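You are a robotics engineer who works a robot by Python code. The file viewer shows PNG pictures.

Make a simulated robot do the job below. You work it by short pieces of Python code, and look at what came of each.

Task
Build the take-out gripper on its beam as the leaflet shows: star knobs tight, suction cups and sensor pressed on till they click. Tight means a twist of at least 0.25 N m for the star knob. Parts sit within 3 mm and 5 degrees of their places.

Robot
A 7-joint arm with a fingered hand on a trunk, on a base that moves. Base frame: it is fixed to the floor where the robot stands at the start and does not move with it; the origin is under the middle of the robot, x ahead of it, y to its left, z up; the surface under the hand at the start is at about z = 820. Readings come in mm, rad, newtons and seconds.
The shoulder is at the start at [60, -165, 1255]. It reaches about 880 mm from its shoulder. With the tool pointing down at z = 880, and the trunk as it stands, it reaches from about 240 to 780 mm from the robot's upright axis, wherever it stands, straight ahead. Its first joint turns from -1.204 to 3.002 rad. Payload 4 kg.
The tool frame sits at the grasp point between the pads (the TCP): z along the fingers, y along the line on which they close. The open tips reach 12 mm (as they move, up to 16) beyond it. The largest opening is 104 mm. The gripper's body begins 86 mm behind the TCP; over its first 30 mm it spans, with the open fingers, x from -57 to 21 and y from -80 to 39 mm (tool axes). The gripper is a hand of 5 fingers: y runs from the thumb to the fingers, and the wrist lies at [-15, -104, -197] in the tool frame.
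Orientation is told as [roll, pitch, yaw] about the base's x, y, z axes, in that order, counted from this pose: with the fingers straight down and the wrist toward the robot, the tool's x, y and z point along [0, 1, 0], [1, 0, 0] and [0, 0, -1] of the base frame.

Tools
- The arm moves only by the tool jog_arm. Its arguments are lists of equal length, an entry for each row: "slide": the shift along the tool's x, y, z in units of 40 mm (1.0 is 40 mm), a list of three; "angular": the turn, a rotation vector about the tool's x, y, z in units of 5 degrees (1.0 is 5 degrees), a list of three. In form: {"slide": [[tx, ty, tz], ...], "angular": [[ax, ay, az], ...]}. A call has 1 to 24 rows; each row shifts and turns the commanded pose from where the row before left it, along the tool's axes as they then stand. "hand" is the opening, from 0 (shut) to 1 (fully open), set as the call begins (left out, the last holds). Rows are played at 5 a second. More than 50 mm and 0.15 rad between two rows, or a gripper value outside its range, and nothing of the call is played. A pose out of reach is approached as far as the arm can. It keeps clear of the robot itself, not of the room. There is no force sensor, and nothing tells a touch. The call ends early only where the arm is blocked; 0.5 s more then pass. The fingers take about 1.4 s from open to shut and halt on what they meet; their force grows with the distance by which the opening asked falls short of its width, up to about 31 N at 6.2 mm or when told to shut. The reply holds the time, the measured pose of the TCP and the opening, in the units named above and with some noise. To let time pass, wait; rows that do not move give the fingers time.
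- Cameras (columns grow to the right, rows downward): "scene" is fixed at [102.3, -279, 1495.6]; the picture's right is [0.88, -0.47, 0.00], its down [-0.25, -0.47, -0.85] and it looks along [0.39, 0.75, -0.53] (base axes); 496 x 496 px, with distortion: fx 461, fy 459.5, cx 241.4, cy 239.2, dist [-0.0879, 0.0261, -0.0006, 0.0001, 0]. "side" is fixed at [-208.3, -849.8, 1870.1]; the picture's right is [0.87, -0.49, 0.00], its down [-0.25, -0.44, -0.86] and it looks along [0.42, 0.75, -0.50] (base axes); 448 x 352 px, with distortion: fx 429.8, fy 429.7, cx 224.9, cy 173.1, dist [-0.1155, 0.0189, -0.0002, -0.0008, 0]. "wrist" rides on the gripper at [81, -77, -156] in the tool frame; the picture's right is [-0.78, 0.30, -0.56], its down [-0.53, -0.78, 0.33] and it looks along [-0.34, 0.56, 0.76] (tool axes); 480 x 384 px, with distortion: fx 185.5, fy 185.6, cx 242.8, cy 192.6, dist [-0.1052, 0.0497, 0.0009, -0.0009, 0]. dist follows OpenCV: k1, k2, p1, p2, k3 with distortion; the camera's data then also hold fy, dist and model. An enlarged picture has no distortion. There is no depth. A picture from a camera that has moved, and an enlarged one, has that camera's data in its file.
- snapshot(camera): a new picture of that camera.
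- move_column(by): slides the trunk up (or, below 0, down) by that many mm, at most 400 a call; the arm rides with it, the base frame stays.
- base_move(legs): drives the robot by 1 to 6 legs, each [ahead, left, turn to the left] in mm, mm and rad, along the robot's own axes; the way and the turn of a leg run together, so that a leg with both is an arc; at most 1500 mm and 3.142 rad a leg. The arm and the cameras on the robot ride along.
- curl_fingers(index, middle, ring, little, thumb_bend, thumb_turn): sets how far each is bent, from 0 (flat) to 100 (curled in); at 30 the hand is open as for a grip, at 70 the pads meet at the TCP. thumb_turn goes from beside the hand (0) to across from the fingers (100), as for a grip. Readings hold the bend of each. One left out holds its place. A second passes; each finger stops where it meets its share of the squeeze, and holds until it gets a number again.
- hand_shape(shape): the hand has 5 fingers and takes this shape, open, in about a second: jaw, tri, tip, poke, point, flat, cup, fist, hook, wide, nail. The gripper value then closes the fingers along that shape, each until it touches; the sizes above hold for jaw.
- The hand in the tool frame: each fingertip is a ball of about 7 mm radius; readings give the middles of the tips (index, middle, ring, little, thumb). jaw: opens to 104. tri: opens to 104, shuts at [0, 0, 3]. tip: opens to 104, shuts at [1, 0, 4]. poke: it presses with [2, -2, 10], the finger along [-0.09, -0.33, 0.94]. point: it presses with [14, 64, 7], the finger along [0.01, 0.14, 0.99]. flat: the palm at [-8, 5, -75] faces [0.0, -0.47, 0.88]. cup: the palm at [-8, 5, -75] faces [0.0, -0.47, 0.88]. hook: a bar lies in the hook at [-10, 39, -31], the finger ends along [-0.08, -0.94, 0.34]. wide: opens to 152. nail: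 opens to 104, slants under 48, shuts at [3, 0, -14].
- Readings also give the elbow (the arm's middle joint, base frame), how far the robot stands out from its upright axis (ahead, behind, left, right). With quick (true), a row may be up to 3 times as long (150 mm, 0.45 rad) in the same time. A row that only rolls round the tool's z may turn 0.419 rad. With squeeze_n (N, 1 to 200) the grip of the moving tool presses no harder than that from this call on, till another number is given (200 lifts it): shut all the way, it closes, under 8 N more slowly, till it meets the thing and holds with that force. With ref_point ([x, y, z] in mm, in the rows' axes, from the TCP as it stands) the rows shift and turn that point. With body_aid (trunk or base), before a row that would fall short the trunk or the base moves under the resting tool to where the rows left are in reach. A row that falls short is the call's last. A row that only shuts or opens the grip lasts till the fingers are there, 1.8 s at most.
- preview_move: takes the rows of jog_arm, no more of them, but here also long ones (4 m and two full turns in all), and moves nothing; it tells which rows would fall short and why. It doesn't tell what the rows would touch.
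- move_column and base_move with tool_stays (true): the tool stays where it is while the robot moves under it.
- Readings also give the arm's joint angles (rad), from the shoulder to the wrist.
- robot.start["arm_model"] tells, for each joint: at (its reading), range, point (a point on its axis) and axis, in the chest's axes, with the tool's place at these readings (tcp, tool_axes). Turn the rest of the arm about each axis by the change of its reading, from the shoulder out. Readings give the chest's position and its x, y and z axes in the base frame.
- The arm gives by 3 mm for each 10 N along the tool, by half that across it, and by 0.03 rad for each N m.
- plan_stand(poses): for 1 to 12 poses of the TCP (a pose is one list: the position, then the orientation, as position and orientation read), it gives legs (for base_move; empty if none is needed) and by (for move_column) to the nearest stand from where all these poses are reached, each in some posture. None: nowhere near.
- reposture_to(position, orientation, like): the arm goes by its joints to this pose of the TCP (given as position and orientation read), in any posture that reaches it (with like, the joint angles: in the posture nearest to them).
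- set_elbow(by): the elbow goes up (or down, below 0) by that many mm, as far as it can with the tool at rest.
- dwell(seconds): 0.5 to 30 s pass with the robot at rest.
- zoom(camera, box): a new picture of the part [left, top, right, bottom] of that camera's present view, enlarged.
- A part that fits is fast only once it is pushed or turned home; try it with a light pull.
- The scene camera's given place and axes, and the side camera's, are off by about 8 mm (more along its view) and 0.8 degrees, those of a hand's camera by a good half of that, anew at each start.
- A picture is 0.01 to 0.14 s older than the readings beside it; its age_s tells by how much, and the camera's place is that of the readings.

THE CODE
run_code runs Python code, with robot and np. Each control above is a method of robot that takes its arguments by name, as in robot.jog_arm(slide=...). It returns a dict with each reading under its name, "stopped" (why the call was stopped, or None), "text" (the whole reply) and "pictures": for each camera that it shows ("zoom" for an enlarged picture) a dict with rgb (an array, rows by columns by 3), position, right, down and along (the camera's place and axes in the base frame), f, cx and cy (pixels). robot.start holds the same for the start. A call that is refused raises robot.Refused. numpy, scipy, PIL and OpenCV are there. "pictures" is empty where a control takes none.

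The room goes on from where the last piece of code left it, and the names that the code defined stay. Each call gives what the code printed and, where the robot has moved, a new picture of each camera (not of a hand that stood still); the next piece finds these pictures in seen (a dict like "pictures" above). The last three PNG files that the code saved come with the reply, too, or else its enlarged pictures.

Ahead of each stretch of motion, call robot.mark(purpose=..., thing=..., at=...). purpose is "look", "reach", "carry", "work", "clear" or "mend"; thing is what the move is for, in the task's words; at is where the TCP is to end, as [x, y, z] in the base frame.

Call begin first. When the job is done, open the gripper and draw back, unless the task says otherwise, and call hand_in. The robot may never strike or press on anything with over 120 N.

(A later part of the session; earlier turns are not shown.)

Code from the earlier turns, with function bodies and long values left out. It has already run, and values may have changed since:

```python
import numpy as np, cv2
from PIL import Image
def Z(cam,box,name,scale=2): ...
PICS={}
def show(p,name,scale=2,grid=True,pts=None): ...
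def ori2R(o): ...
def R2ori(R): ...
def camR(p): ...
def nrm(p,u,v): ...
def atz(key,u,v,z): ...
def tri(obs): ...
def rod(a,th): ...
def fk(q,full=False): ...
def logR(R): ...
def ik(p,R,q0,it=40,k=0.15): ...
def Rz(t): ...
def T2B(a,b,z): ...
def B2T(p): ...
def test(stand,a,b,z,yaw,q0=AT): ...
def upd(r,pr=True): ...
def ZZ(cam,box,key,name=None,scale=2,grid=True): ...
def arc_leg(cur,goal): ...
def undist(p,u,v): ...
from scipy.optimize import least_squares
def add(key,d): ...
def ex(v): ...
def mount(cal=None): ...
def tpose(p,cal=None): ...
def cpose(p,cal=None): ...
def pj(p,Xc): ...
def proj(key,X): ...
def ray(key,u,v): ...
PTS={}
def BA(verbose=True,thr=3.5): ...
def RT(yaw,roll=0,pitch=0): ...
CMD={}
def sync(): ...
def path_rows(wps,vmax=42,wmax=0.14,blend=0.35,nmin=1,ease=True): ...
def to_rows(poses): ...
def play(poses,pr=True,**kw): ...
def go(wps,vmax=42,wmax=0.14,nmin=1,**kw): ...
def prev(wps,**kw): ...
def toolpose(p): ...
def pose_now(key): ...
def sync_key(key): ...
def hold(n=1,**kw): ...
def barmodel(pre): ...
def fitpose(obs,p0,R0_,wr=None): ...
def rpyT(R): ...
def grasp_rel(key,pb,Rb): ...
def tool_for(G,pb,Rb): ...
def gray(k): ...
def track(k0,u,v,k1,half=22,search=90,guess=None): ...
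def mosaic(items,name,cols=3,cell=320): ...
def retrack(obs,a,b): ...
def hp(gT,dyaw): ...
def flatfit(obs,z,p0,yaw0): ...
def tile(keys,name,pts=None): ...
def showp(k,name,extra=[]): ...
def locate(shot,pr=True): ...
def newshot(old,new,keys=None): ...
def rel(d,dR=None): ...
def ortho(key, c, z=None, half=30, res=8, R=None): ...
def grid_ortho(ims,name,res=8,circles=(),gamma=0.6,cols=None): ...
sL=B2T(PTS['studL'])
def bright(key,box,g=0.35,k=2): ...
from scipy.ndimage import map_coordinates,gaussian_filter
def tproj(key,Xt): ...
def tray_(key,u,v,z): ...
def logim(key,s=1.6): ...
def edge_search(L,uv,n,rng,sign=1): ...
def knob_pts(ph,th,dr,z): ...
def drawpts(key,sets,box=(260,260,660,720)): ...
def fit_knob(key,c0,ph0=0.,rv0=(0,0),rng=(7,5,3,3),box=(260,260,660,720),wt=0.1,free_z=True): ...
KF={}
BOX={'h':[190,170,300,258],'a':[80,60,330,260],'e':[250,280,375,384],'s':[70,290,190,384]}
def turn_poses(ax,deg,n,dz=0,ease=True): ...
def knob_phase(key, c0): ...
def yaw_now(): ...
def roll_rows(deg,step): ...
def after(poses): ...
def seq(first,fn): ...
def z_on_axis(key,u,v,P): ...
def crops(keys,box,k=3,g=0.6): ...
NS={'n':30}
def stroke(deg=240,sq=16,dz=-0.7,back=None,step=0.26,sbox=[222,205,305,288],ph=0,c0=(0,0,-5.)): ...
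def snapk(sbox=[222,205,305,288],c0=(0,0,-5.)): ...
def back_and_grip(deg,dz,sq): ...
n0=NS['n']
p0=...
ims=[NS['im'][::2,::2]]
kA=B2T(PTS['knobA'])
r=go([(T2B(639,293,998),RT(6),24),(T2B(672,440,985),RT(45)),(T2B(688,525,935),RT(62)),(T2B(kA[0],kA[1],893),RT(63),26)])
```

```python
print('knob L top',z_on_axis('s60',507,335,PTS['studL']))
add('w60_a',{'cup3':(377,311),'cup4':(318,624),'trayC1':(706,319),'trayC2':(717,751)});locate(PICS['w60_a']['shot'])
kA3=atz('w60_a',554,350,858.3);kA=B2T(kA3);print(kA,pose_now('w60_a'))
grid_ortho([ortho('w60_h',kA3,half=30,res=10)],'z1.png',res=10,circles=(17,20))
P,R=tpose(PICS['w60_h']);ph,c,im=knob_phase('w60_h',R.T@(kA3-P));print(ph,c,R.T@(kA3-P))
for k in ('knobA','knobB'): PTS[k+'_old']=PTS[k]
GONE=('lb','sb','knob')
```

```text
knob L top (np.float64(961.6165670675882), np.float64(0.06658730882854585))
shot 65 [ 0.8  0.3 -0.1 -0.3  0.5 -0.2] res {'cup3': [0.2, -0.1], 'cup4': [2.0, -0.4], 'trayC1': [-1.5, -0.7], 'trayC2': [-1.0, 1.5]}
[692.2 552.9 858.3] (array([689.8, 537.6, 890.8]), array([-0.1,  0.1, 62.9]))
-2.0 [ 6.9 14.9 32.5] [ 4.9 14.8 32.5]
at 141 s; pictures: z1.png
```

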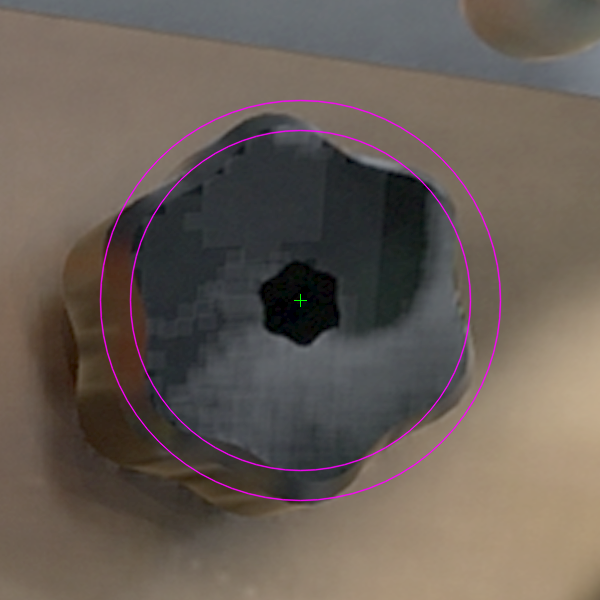

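```python
sync_key('w60_a')
yv=np.radians(66);g=kA[:2]-1.8*np.array([np.cos(yv),np.sin(yv)])
r=go([(T2B(g[0],g[1],876),RT(66),16),(T2B(g[0],g[1],855),RT(66),14)])
ZZ('wrist',BOX['h'],'w61_h')
r=hold(2,hand=0,squeeze_n=16);print(r['fingertips'])
ZZ('wrist',BOX['h'],'w62_h')
Image.fromarray(np.hstack([bright(k,(260,260,660,720),k=1) for k in ('w61_h','w62_h')])).resize((1200,690)).save('z1.png')
sS=B2T(PTS['studS'])
for y in (180,150):
    prev([(T2B(g[0],g[1],900),RT(66)),(T2B(670,400,1000),RT(90)),(T2B(645,100,1000),RT(y-20)),(T2B(sS[0],sS[1],981),RT(y))])
CMDs=dict(CMD)
for y in (180,150):
    ps=[(T2B(670,400,1000),RT(90)),(T2B(sS[0],sS[1],960),RT(y))]+[(T2B(sS[0],sS[1],960),RT(y-d)) for d in range(30,271,30)]
    S,A=to_rows(ps);print(y,robot.preview_move(slide=S,angular=A)['text'])
```

```text
t=141.9 stop=None T=[692.2, 550.8, 858.5] rpy=[0.23, 0.11, 65.82] w=57.0 q=[1.611, 0.564, -1.991, 1.623, 1.218, -0.585, 0.579] chestz=1177.0
   rows 4 err [ 0.7 -0.5  3.5] [-0.   0.3 -0.2]
t=144.0 stop=None T=[692.4, 550.2, 856.9] rpy=[0.11, 0.11, 65.82] w=29.6 q=[1.609, 0.564, -1.991, 1.623, 1.215, -0.585, 0.581] chestz=1177.0
   rows 2 err [ 0.9 -1.1  1.9] [-0.1  0.1 -0.2]
[[9.5, 20.2, 3.9], [-9.0, 20.1, 3.3], [-23.6, -7.5, -61.3], [-36.1, -8.0, -66.4], [-0.1, -24.4, 2.3]]
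18 would fall short: row 18 (row 18: joint 3, 6 at its end (1 is at the shoulder); short by 6.0 mm and 0.017 rad; another posture of the arm reaches the last pose; with body_aid the robot looks for a place from which the rows are in reach)
fingertips at the last pose, as now bent (base frame): [[593.0, 181.0, 980.0], [588.0, 198.0, 980.0], [610.0, 220.0, 1045.0], [608.0, 232.0, 1051.0], [634.0, 201.0, 981.0]]
17 every row is in reach
fingertips at the last pose, as now bent (base frame): [[588.0, 191.0, 980.0], [593.0, 209.0, 980.0], [623.0, 216.0, 1045.0], [627.0, 228.0, 1051.0], [634.0, 188.0, 981.0]]
180 every row is in reach
fingertips at the last pose, as now bent (base frame): [[624.0, 178.0, 959.0], [606.0, 173.0, 959.0], [585.0, 195.0, 1024.0], [573.0, 193.0, 1030.0], [603.0, 219.0, 960.0]]
150 every row is in reach
fingertips at the last pose, as now bent (base frame): [[613.0, 173.0, 959.0], [596.0, 178.0, 959.0], [588.0, 208.0, 1024.0], [577.0, 212.0, 1030.0], [616.0, 219.0, 960.0]]
at 144 s; pictures: scene, wrist, side, z1.png
```

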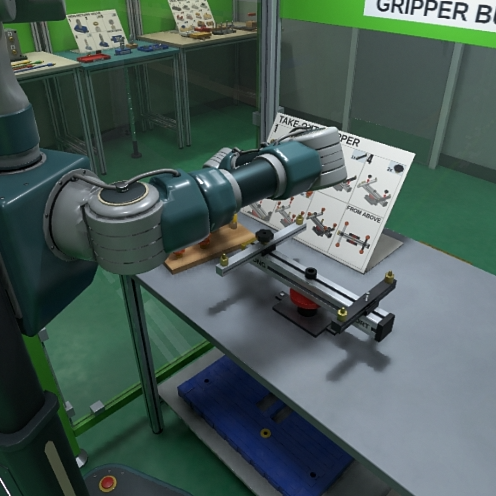

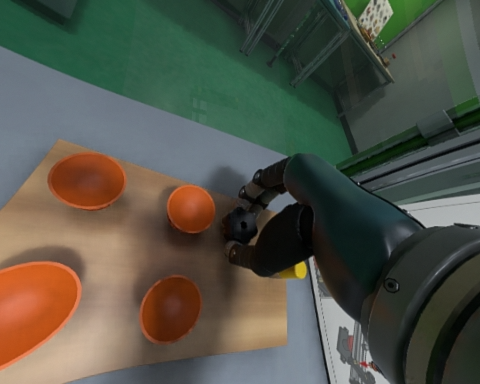

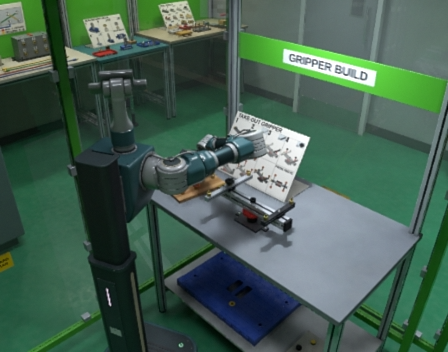

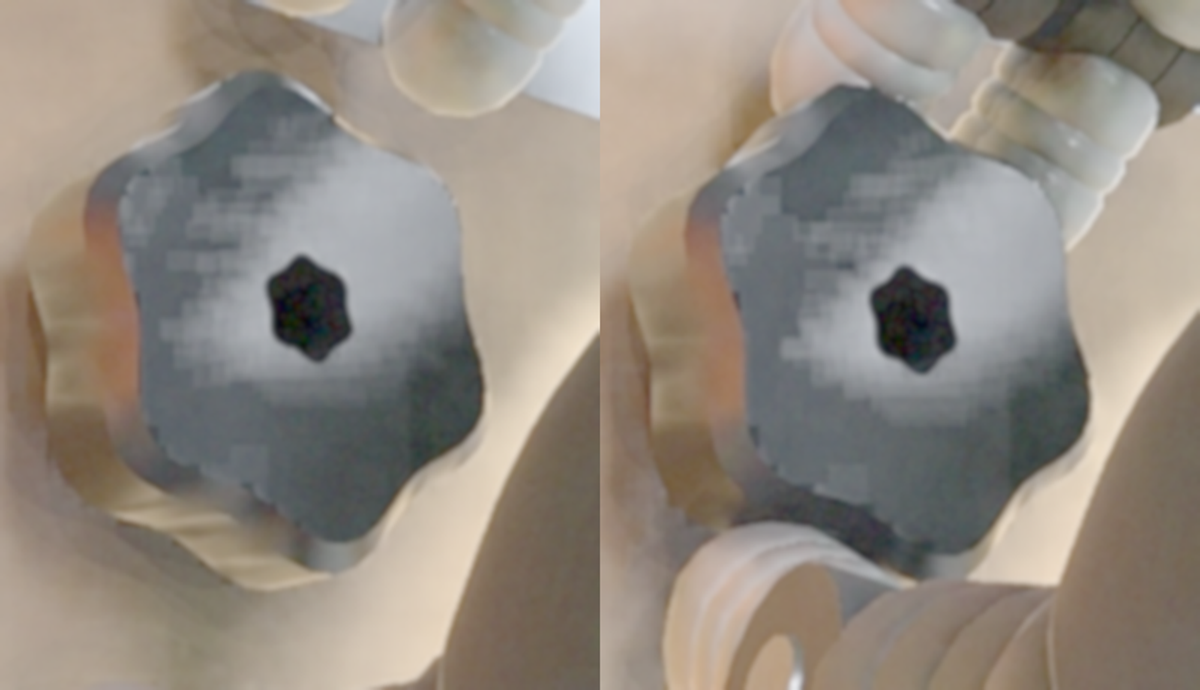

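```python
ck=tray_('w62_h',468.7,472.7,-1.8);print(ck)
R1=RT(150);tp=PTS['studS']-R1@np.r_[ck[:2],0];tp[2]=982
robot.mark(purpose='carry',thing='star knob',at=[tp[0],tp[1],964])
r=go([(T2B(g[0],g[1],890),RT(66),18),(T2B(676,420,1000),RT(88),38),(T2B(645,100,1003),RT(135)),(tp+[0,0,8],R1,26),(tp,R1,10)])
print(r['fingertips'],B2T(r['elbow']))
ZZ('wrist',BOX['h'],'w63_h');showp('w63_h','z1.png',[PTS['studS']-[0,0,14]])
ZZ('wrist',[60,40,360,280],'w63_a');showp('w63_a','z2.png')
ZZ('scene',[325,255,408,338],'s63');showp('s63','z3.png')
```

```text
[-0.   0.8 -1.8]
t=148.3 stop=None T=[640.2, 29.0, 986.1] rpy=[0.06, -0.06, 150.27] w=28.2 q=[1.648, 1.576, -1.628, 1.559, 2.115, -1.955, -2.093] chestz=1181.0
   rows 19 err [0.4 0.4 4.1] [-0.   0.1  0.3]
[[8.9, 18.7, 3.7], [-9.0, 20.1, 3.3], [-25.0, -3.9, -64.9], [-36.9, -5.5, -70.1], [-0.2, -24.4, 3.6]] [ 435.5 -115.5 1182.1]
at 148 s; pictures: scene, wrist, side, z1.png, z2.png, z3.png
```

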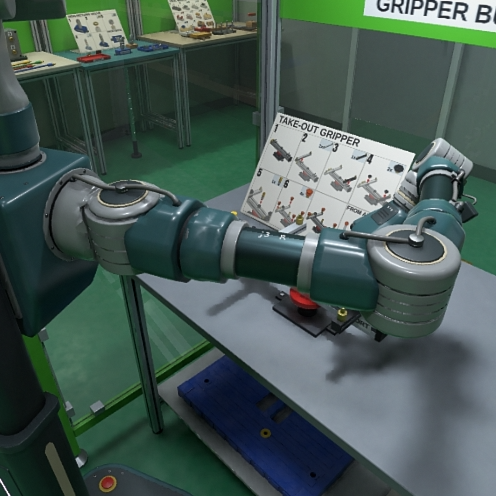

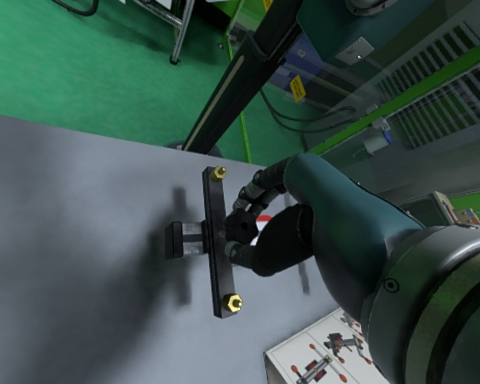

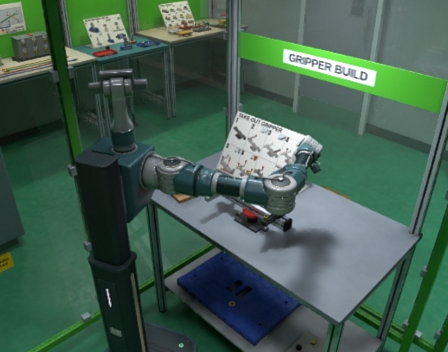

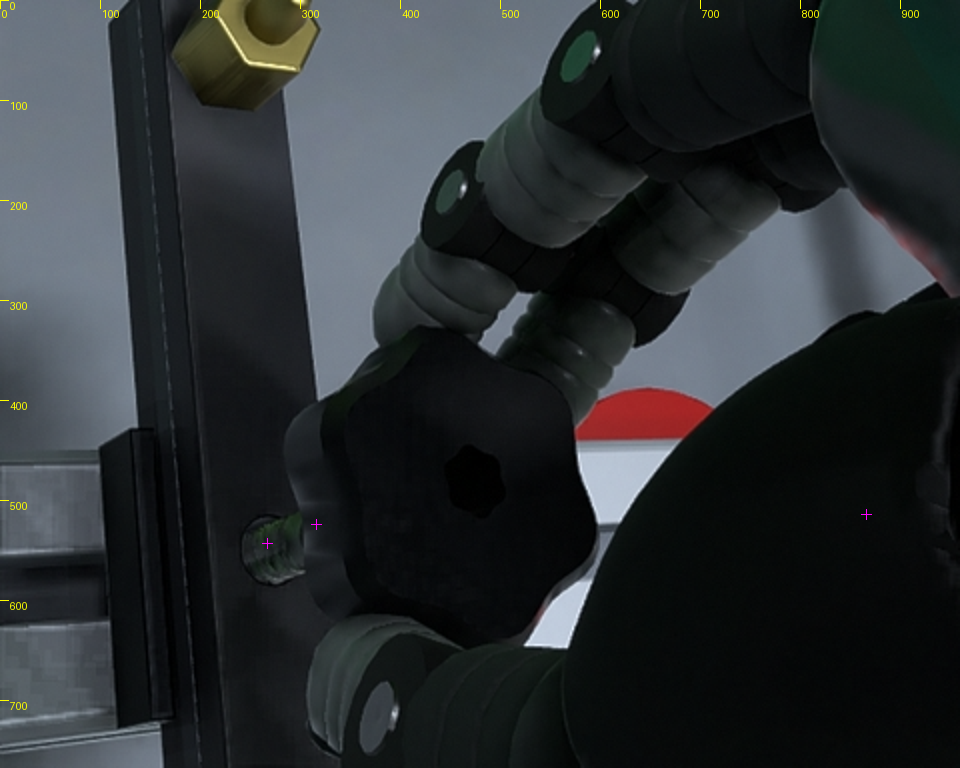

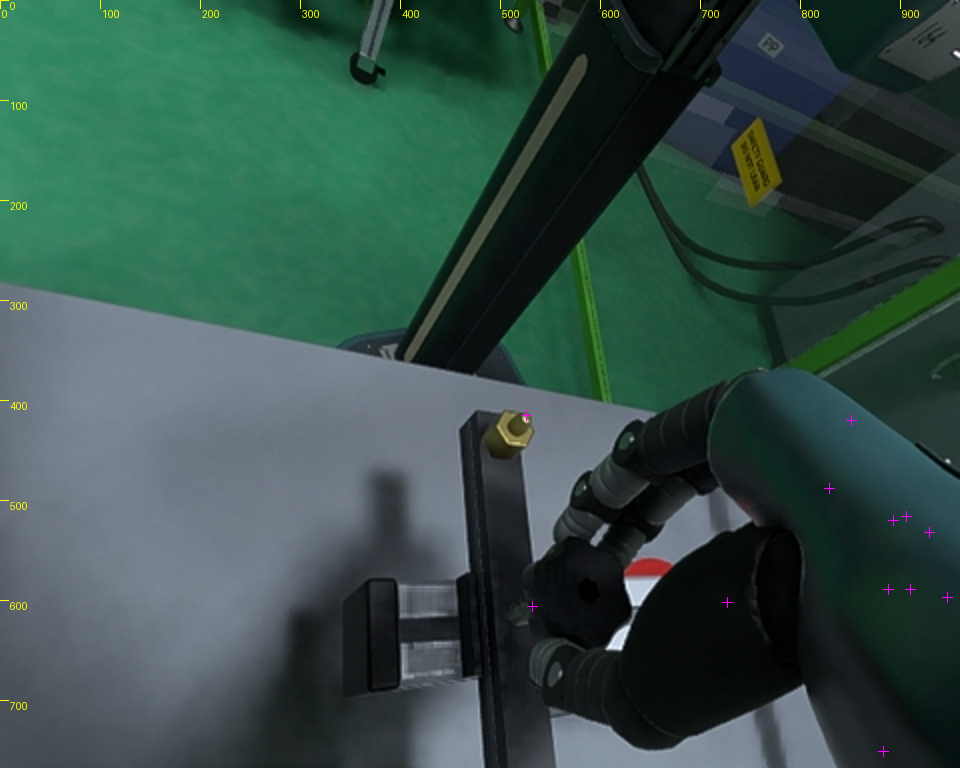

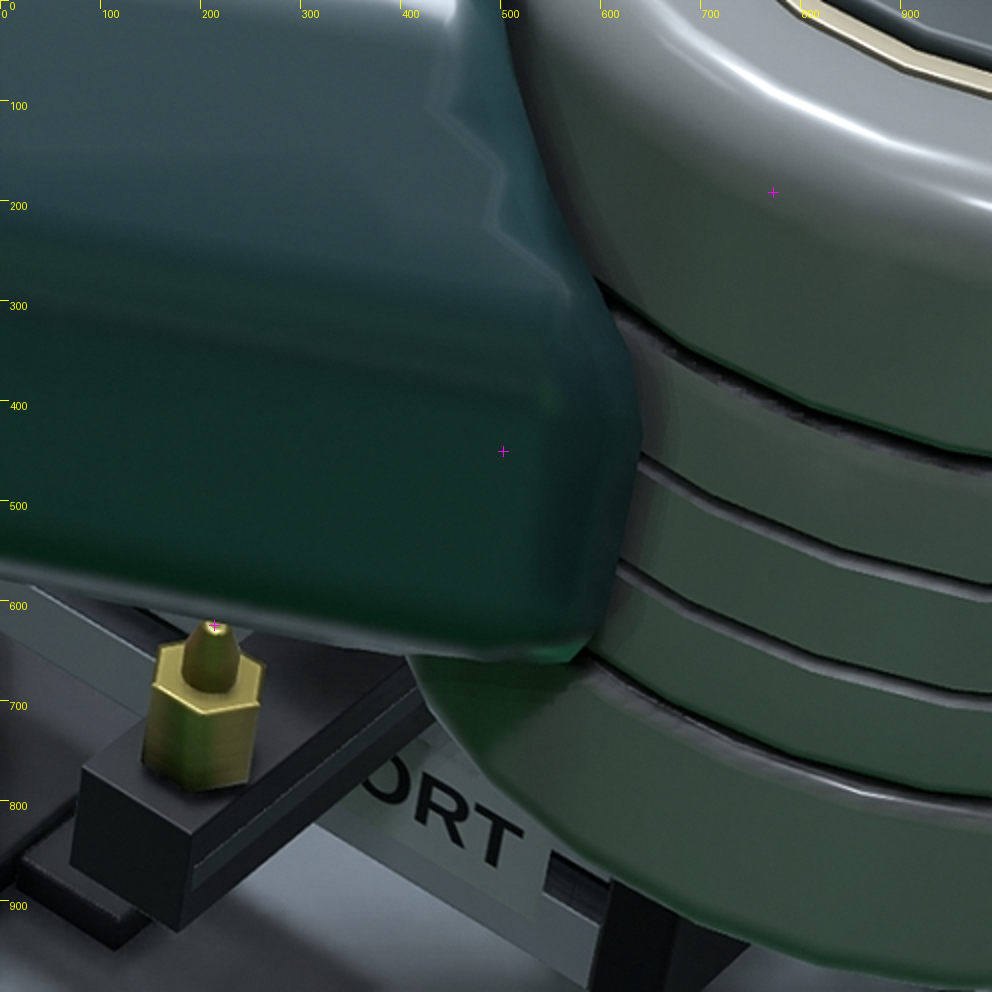

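```python
BOXS={'h':[190,170,300,258],'n':[170,135,270,215],'f':[185,262,285,342],'e':[260,300,365,384]}
for k in 'nfe': ZZ('wrist',BOXS[k],'w63_'+k)
showp('w63_n','z1.png');showp('w63_f','z2.png');showp('w63_e','z3.png')
```

```text
at 148 s; pictures: z1.png, z2.png, z3.png
```

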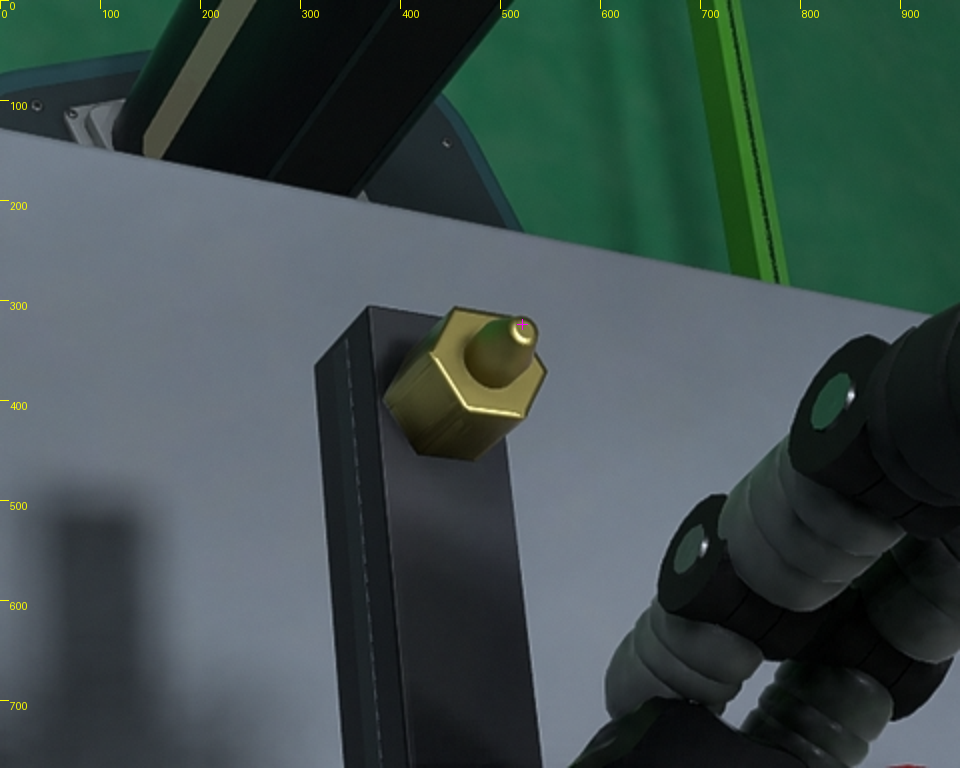

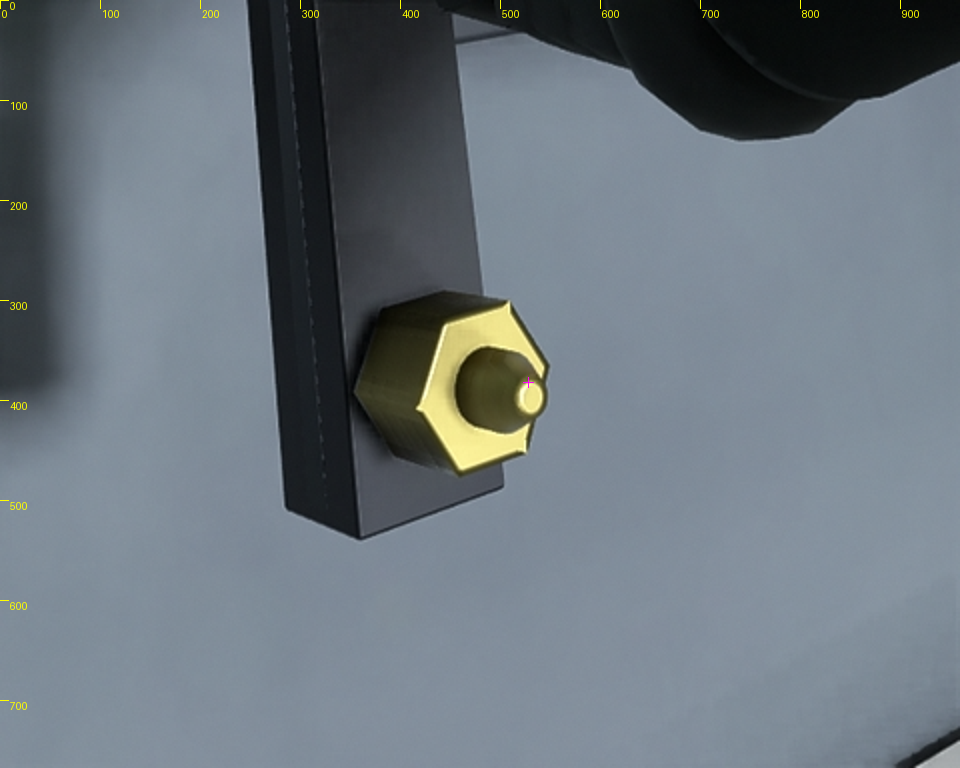

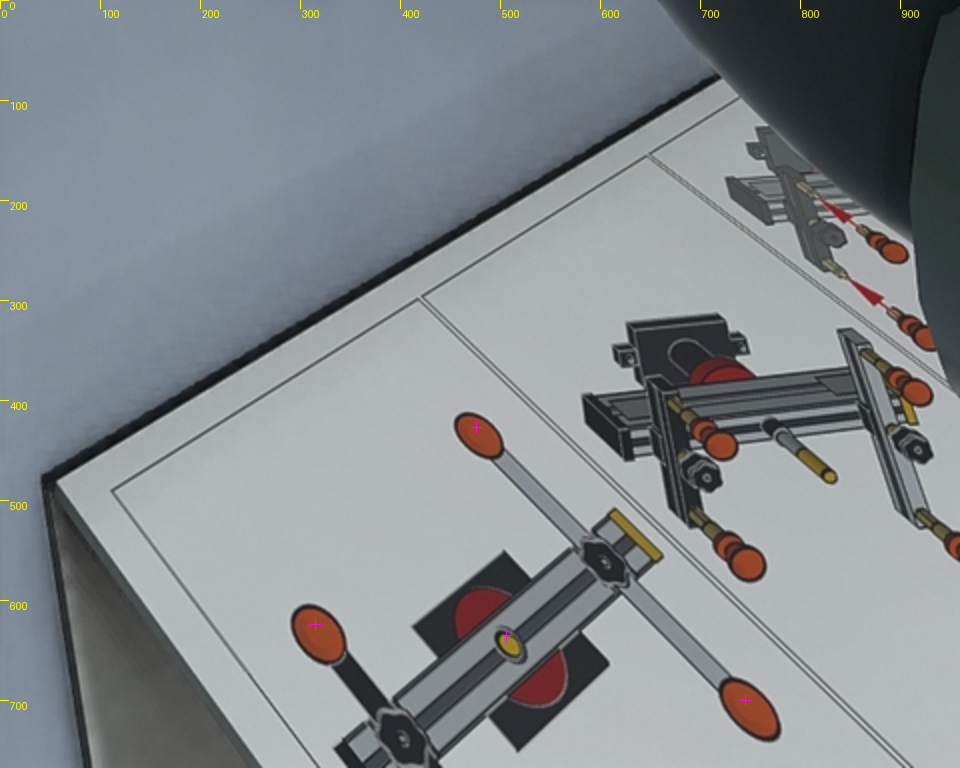

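```python
add('w63_n',{'nipS_near':(522,331)});add('w63_f',{'nipS_far':(531,397)});add('w63_e',{'lf2':(479,435),'lf1':(750,709),'lf4':(319,634),'lf5':(510,644)})
locate(PICS['w63_n']['shot']);P,R=tpose(PICS['w63_h'])
ck=tray_('w63_h',475,481,-1.8);kw=P+R@ck;print(ck,B2T(kw),B2T(PTS['studS']),'bar hole',B2T(atz('w63_h',269,550,937.3)),pose_now('w63_h'))
d=B2T(PTS['studS']-kw);print(d)
assert np.hypot(d[0],d[1])<4
r=go([rel([d[0],d[1],-7])+(6,),rel([d[0],d[1],969.5-kw[2]])+(4,)]);print(r['fingertips'])
BOX=BOXS
newshot('w63','w64');P,R=tpose(PICS['w64_h']);u,v,sc=track('w63_h',475,481,'w64_h',half=130,search=40);print(u,v,sc,pose_now('w64_h'),B2T(P+R@tray_('w64_h',u,v,-1.8)))
Image.fromarray(np.hstack([bright(k,(220,260,660,720),k=1) for k in ('w63_h','w64_h')])).resize((1320,690)).save('z1.png')
```

```text
shot 68 [-1.2 -0.1 -0.4 -0.2  0.4 -0.7] res {'lf1': [-0.1, -0.1], 'lf2': [0.2, -0.1], 'lf4': [-0.0, -0.1], 'lf5': [-0.1, 0.3], 'nipS_near': [0.5, 0.1], 'nipS_far': [-0.4, -0.5]}
[-1.1  0.3 -1.8] [639.5  30.4 987.1] [639.1  28.9 951.7] bar hole [638.9  29.2 937.3] (array([639.2,  29.3, 985.3]), array([  0.1,  -0.1, 150.2]))
[ -0.4  -1.5 -35.4]
t=149.7 stop=None T=[638.4, 26.0, 972.3] rpy=[0.06, 0.06, 150.16] w=29.7 q=[1.618, 1.576, -1.642, 1.548, 2.105, -1.92, -2.124] chestz=1180.0
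   rows 5 err [-1.  -1.   7.9] [-0.1 -0.   0.2]
[[9.3, 18.2, 3.0], [-8.6, 18.8, 2.9], [-25.0, -3.9, -64.9], [-36.9, -5.5, -70.1], [0.8, -24.6, 2.3]]
shot 69 [ 0.1  0.6 -0.5 -0.8  0.  -0.5] res {'lf1': [-1.0, -0.9], 'lf2': [0.5, 0.2], 'lf4': [0.8, 0.9], 'lf5': [-0.5, 0.2], 'nipS_near': [0.5, 0.3], 'nipS_far': [-0.2, -0.3]}
484 475 0.818788468837738 (array([638.8,  26.3, 971.3]), array([  0.1,   0. , 150.1])) [638.5  28.8 973.1]
at 150 s; pictures: scene, wrist, side, z1.png
```

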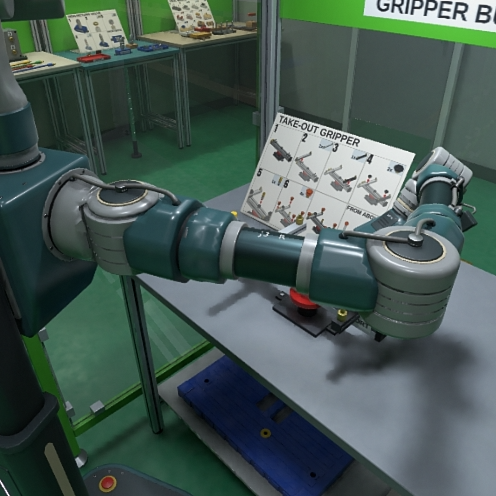

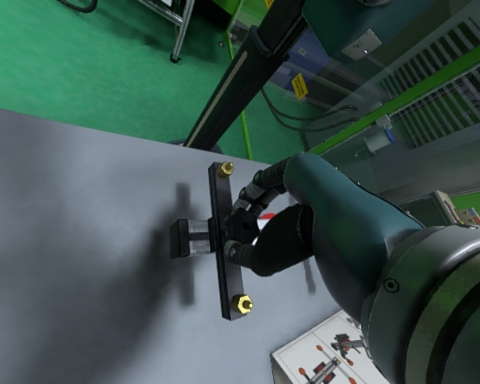

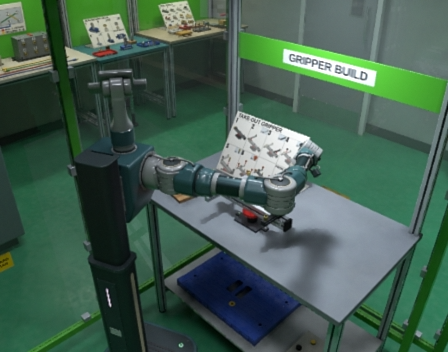

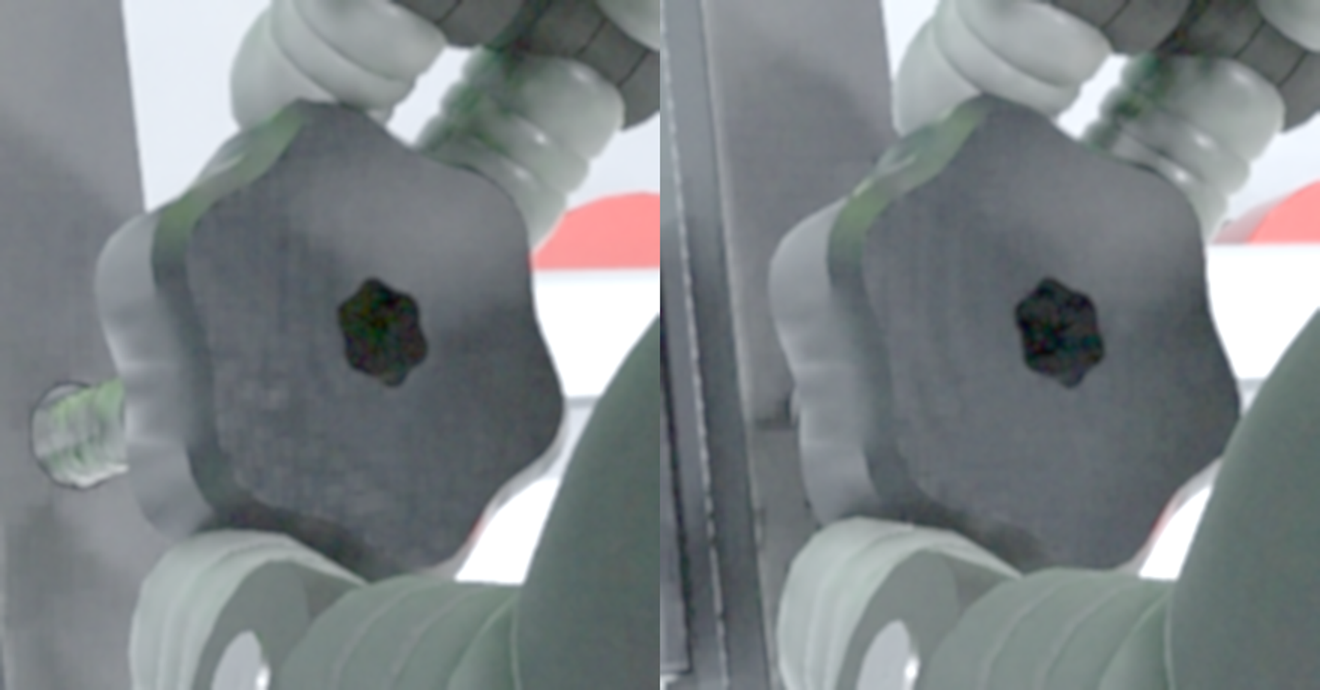

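```python
r=go([rel([0.3,1.6,0])+(3,)]);print(r['fingertips'])
def knobcheck(old,new,u0,v0):
    newshot(old,new);P,R=tpose(PICS[new+'_h']);u,v,sc=track(old+'_h',u0,v0,new+'_h',half=110,search=40);print(u,v,round(sc,2),pose_now(new+'_h'),'knob top',B2T(P+R@tray_(new+'_h',u,v,-1.8)))
    Image.fromarray(np.hstack([bright(k+'_h',(220,260,660,720),k=1) for k in (old,new)])).resize((1320,690)).save('z1.png');return u,v
uv=knobcheck('w64','w65',486,481)
```

```text
t=150.4 stop=None T=[638.3, 26.6, 972.3] rpy=[0.06, 0.06, 150.16] w=28.5 q=[1.618, 1.576, -1.642, 1.55, 2.105, -1.92, -2.122] chestz=1179.9
   rows 2 err [-1.4 -2.1  7.9] [-0.1 -0.   0.2]
[[9.3, 18.2, 3.0], [-8.6, 18.8, 2.9], [-25.0, -3.9, -64.9], [-36.9, -5.5, -70.1], [0.8, -24.6, 2.3]]
shot 70 [ 0.1  0.5 -0.5 -0.7  0.  -0.6] res {'lf1': [-0.9, -0.8], 'lf2': [0.6, -0.0], 'lf4': [0.6, 1.0], 'lf5': [-0.5, 0.3], 'nipS_near': [0.5, 0.3], 'nipS_far': [-0.2, -0.3]}
485 483 0.99 (array([638.7,  26.7, 971.3]), array([  0.1,   0. , 150.1])) knob top [639.3  29.2 973.1]
at 150 s; pictures: scene, wrist, side, z1.png
```

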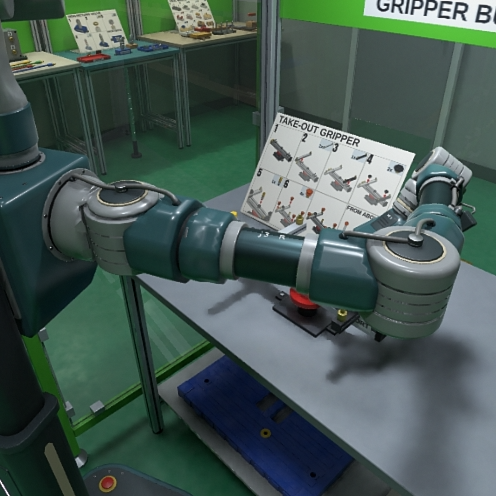

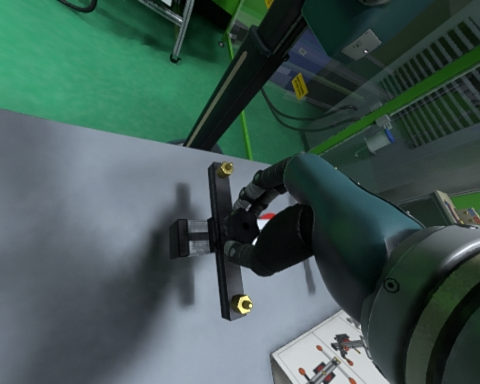

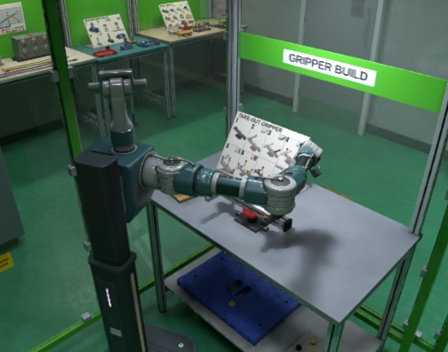

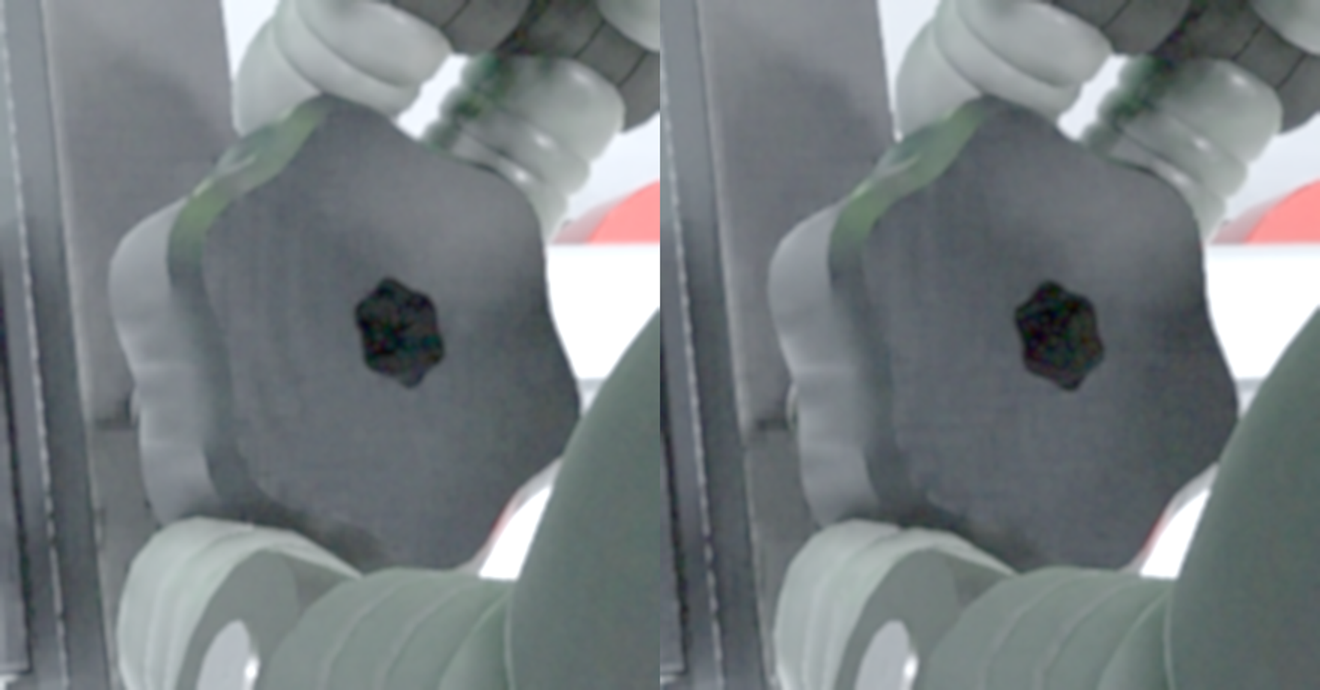

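```python
def knob_ref(key,c0,ph):
    L=logim(key,1.3);th=np.radians(np.arange(0,360,2.));M=[]
    for dr,z in ((-2.2,0),(0,2),(0,12)):
        X=c0+knob_pts(np.radians(ph),th,dr,z);uv=tproj(key,X);tg=np.roll(uv,-1,0)-np.roll(uv,1,0);n=np.stack([tg[:,1],-tg[:,0]],1);n/=np.linalg.norm(n,axis=1)[:,None];n*=np.sign(np.sum(n*(uv-uv.mean(0)),1).mean())
        ax=tproj(key,c0+[0,0,12])-tproj(key,c0);ax/=np.linalg.norm(ax);f=n@ax
        t,g=edge_search(L,uv,n,5,sign=0);t=gaussian_filter(t,2,mode='wrap')
        ok=(g>0.02)&({0:np.ones(len(t),bool),2:f>0.0,12:f>0.3}[z])
        for i in np.where(ok)[0]:
            q=uv[i]+t[i]*n[i];M.append(np.r_[tray_(key,q[0],q[1],c0[2]+z)-c0,n[i]])
    return np.array(M)
def knob_fit(key,M,x0,fix_z=None,rng=(6,4,3,3)):
    L=logim(key,1.3);x=np.array(x0,float);n=M[:,3:]
    f=lambda x:tproj(key,x[:3]+M[:,:3]@ex(x[3:]).T)
    for rg in rng:
        uv=f(x);t,g=edge_search(L,uv,n,rg,sign=0);ok=(g>0.025)&(np.abs(t)<rg);q=uv+t[:,None]*n
        s=least_squares(lambda x:np.r_[np.sum((f(x)-q)*n,1)[ok],(x[2]-x0[2])*2],x,loss='cauchy',f_scale=0.8,x_scale=[1,1,1,.03,.03,.03]);x=s.x
    print(key,'top',x[:3],'rot',np.degrees(x[3:]),'hub',x[:3]+ex(x[3:])@[0,0,24],'med',round(float(np.median(np.abs(s.fun))),2),ok.sum())
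    return x,drawpts(key,[(f(x)[ok],(255,0,0))],(240,270,640,700))
c61=tray_('w61_h',260+310/1.5,260+308/1.5,-0.3);print(c61)
M61=knob_ref('w61_h',c61,-1);ims=[]
for k,(u,v) in (('w62_h',(468.7,472.7)),('w63_h',(475,481)),('w65_h',(485,483))):
    x,im=knob_fit(k,M61,np.r_[tray_(k,u,v,-1.8),0,0,0]);ims.append(im);KF[k]=x
Image.fromarray(np.hstack(ims[1:])).save('z1.png')
P,R=tpose(PICS['w65_h']);x=KF['w65_h'];print('top',B2T(P+R@x[:3]),'hub',B2T(P+R@(x[:3]+ex(x[3:])@[0,0,24])))
ZZ('side',[255,180,330,239],'d65');showp('d65','z2.png')
```

```text
[-0.2  2.2 -0.3]
w62_h top [-0.4  1.1 -1.2] rot [-0.4 -0.2 -1.4] hub [-0.5  1.3 22.8] med 0.54 213
w63_h top [-1.3  0.5 -1.6] rot [-0.3 -0.4 -3.8] hub [-1.5  0.6 22.4] med 0.7 216
w65_h top [-1.7 -0.  -3.6] rot [ 0.4  0.7 -4.4] hub [-1.4 -0.2 20.4] med 0.82 204
top [639.6  28.2 974.9] hub [639.6  27.8 950.9]
at 150 s; pictures: z1.png, z2.png
```

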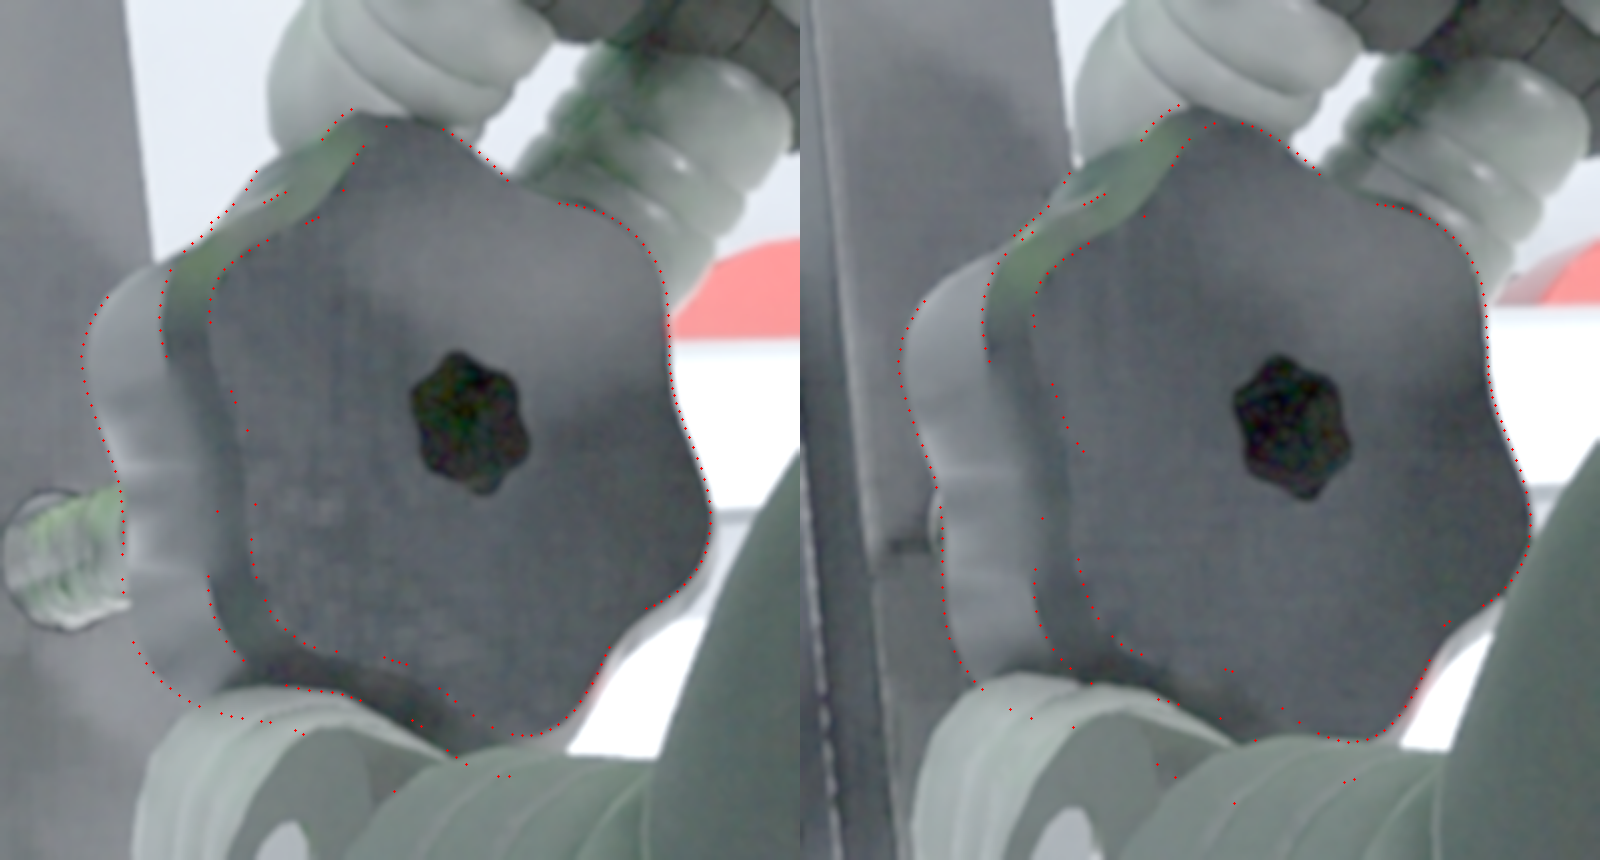

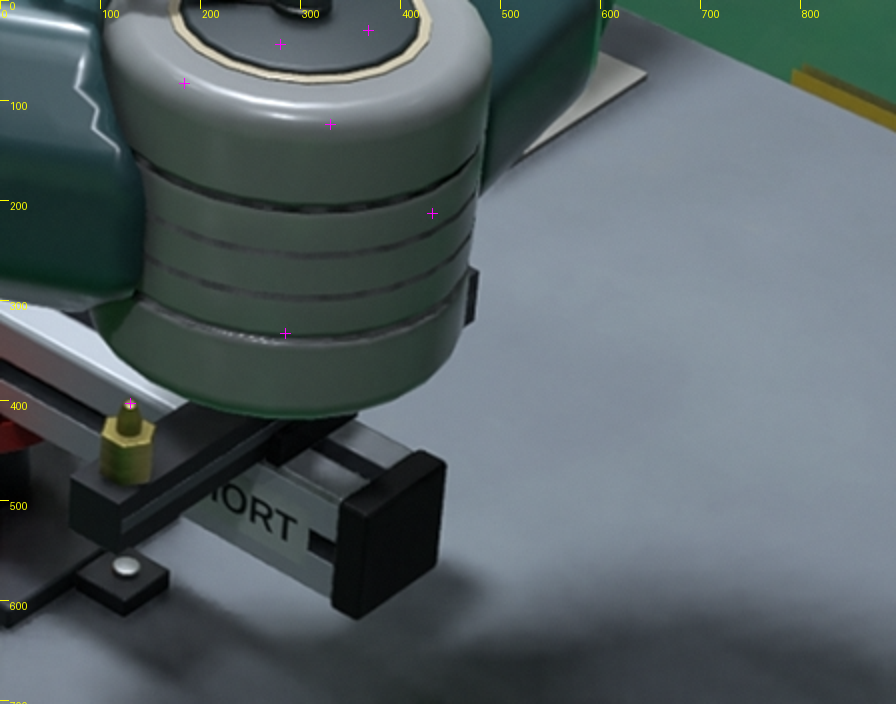

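```python
r=go([rel([-0.6,0,4.0])+(4,)]);print(r['fingertips'])
def knobcheck(old,new):
    newshot(old,new);P,R=tpose(PICS[new+'_h']);x,im=knob_fit(new+'_h',M61,KF[old+'_h'],rng=(9,6,4,3,3));KF[new+'_h']=x
    top=B2T(P+R@x[:3]);hub=B2T(P+R@(x[:3]+ex(x[3:])@[0,0,24]));print(pose_now(new+'_h'),'top',top,'hub',hub,'stud',B2T(PTS['studS']));Image.fromarray(im).save('z1.png');return top,hub
top,hub=knobcheck('w65','w66')
```

```text
t=151.5 stop=None T=[638.4, 28.7, 970.4] rpy=[0.17, -0.06, 150.16] w=27.3 q=[1.616, 1.573, -1.642, 1.555, 2.107, -1.916, -2.115] chestz=1180.0
   rows 3 err [-0.7  0.1  2. ] [-0.1  0.1  0.2]
[[8.8, 19.3, 3.2], [-9.4, 20.1, 4.1], [-25.0, -3.9, -64.9], [-36.9, -5.5, -70.1], [0.3, -24.5, 2.9]]
shot 71 [-0.1  1.   0.4  0.2 -0.6 -0.4] res {'lf1': [-0.5, -0.4], 'lf2': [0.7, -0.3], 'lf4': [1.1, 1.4], 'lf5': [-0.9, -0.2], 'nipS_near': [0.4, 0.2], 'nipS_far': [-0.0, -0.4]}
w66_h top [-2.4  0.9 -2.7] rot [ 2.4  4.3 -6.6] hub [-0.6 -0.2 21.3] med 0.57 183
(array([639.3,  29. , 969.9]), array([  0.2,  -0. , 150.1])) top [639.7  31.5 972.6] hub [639.8  29.4 948.7] stud [639.1  28.9 951.7]
at 151 s; pictures: scene, wrist, side, z1.png
```

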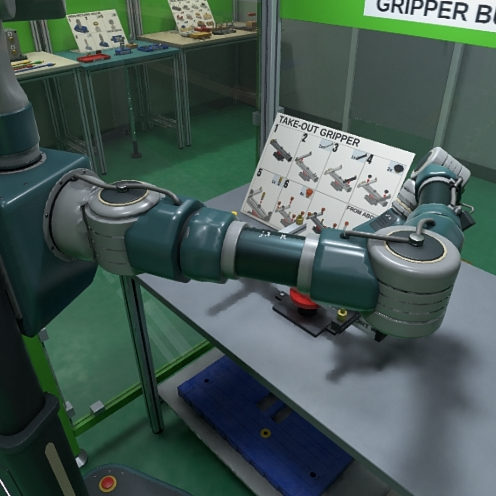

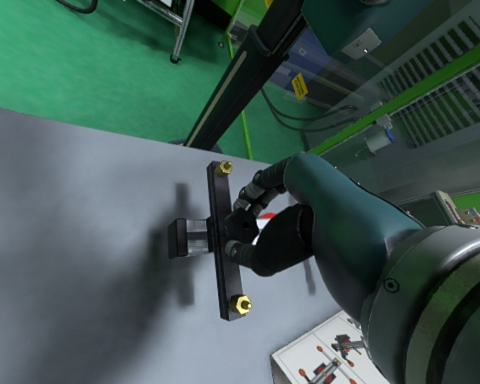

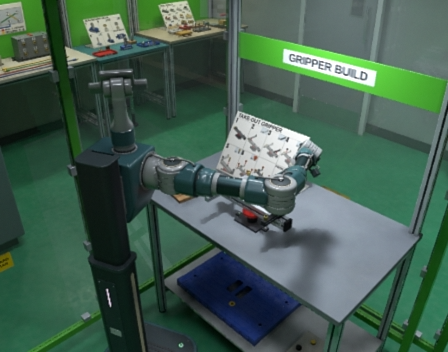

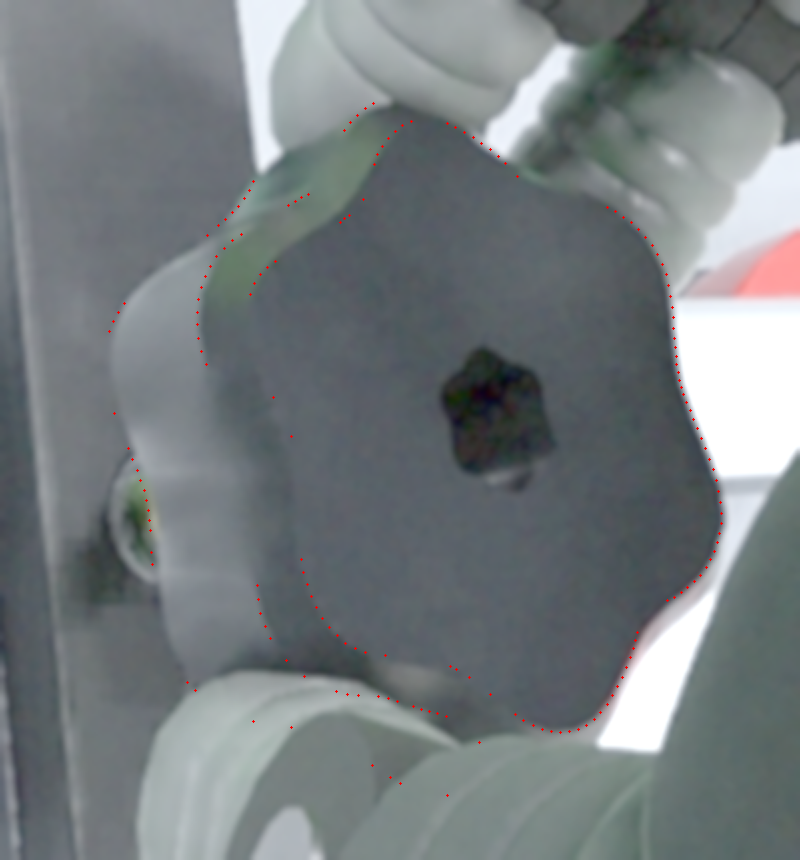

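```python
r=go([rel([-0.4,-1.3,-2.5])+(3,),rel([-0.4,-1.3,-8.0])+(3,)]);print(r['fingertips'])
top,hub=knobcheck('w66','w67')
```

```text
t=152.8 stop=None T=[637.1, 26.8, 964.5] rpy=[0.06, -0.17, 150.16] w=28.2 q=[1.602, 1.576, -1.649, 1.552, 2.103, -1.901, -2.135] chestz=1180.1
   rows 4 err [-1.6 -0.6  4.1] [0.  0.2 0.2]
[[8.8, 19.3, 3.2], [-8.3, 20.6, 3.2], [-25.0, -3.9, -64.9], [-36.9, -5.5, -70.1], [0.6, -22.5, 2.3]]
shot 72 [ 0.2  1.  -0.2  0.1 -0.6 -0.7] res {'lf2': [0.3, -0.6], 'lf4': [1.2, 1.6], 'lf5': [-1.4, -0.4], 'nipS_near': [0.4, 0.6], 'nipS_far': [-0.1, -0.6]}
w67_h top [-2.2  0.6 -2.8] rot [-0.   0.7 -7. ] hub [-1.9  0.6 21.2] med 0.63 200
(array([638.5,  27.4, 963.3]), array([  0.1,  -0.1, 150.2])) top [639.1  29.6 966.1] hub [638.9  29.3 942.1] stud [639.1  28.9 951.7]
at 153 s; pictures: scene, wrist, side, z1.png
```

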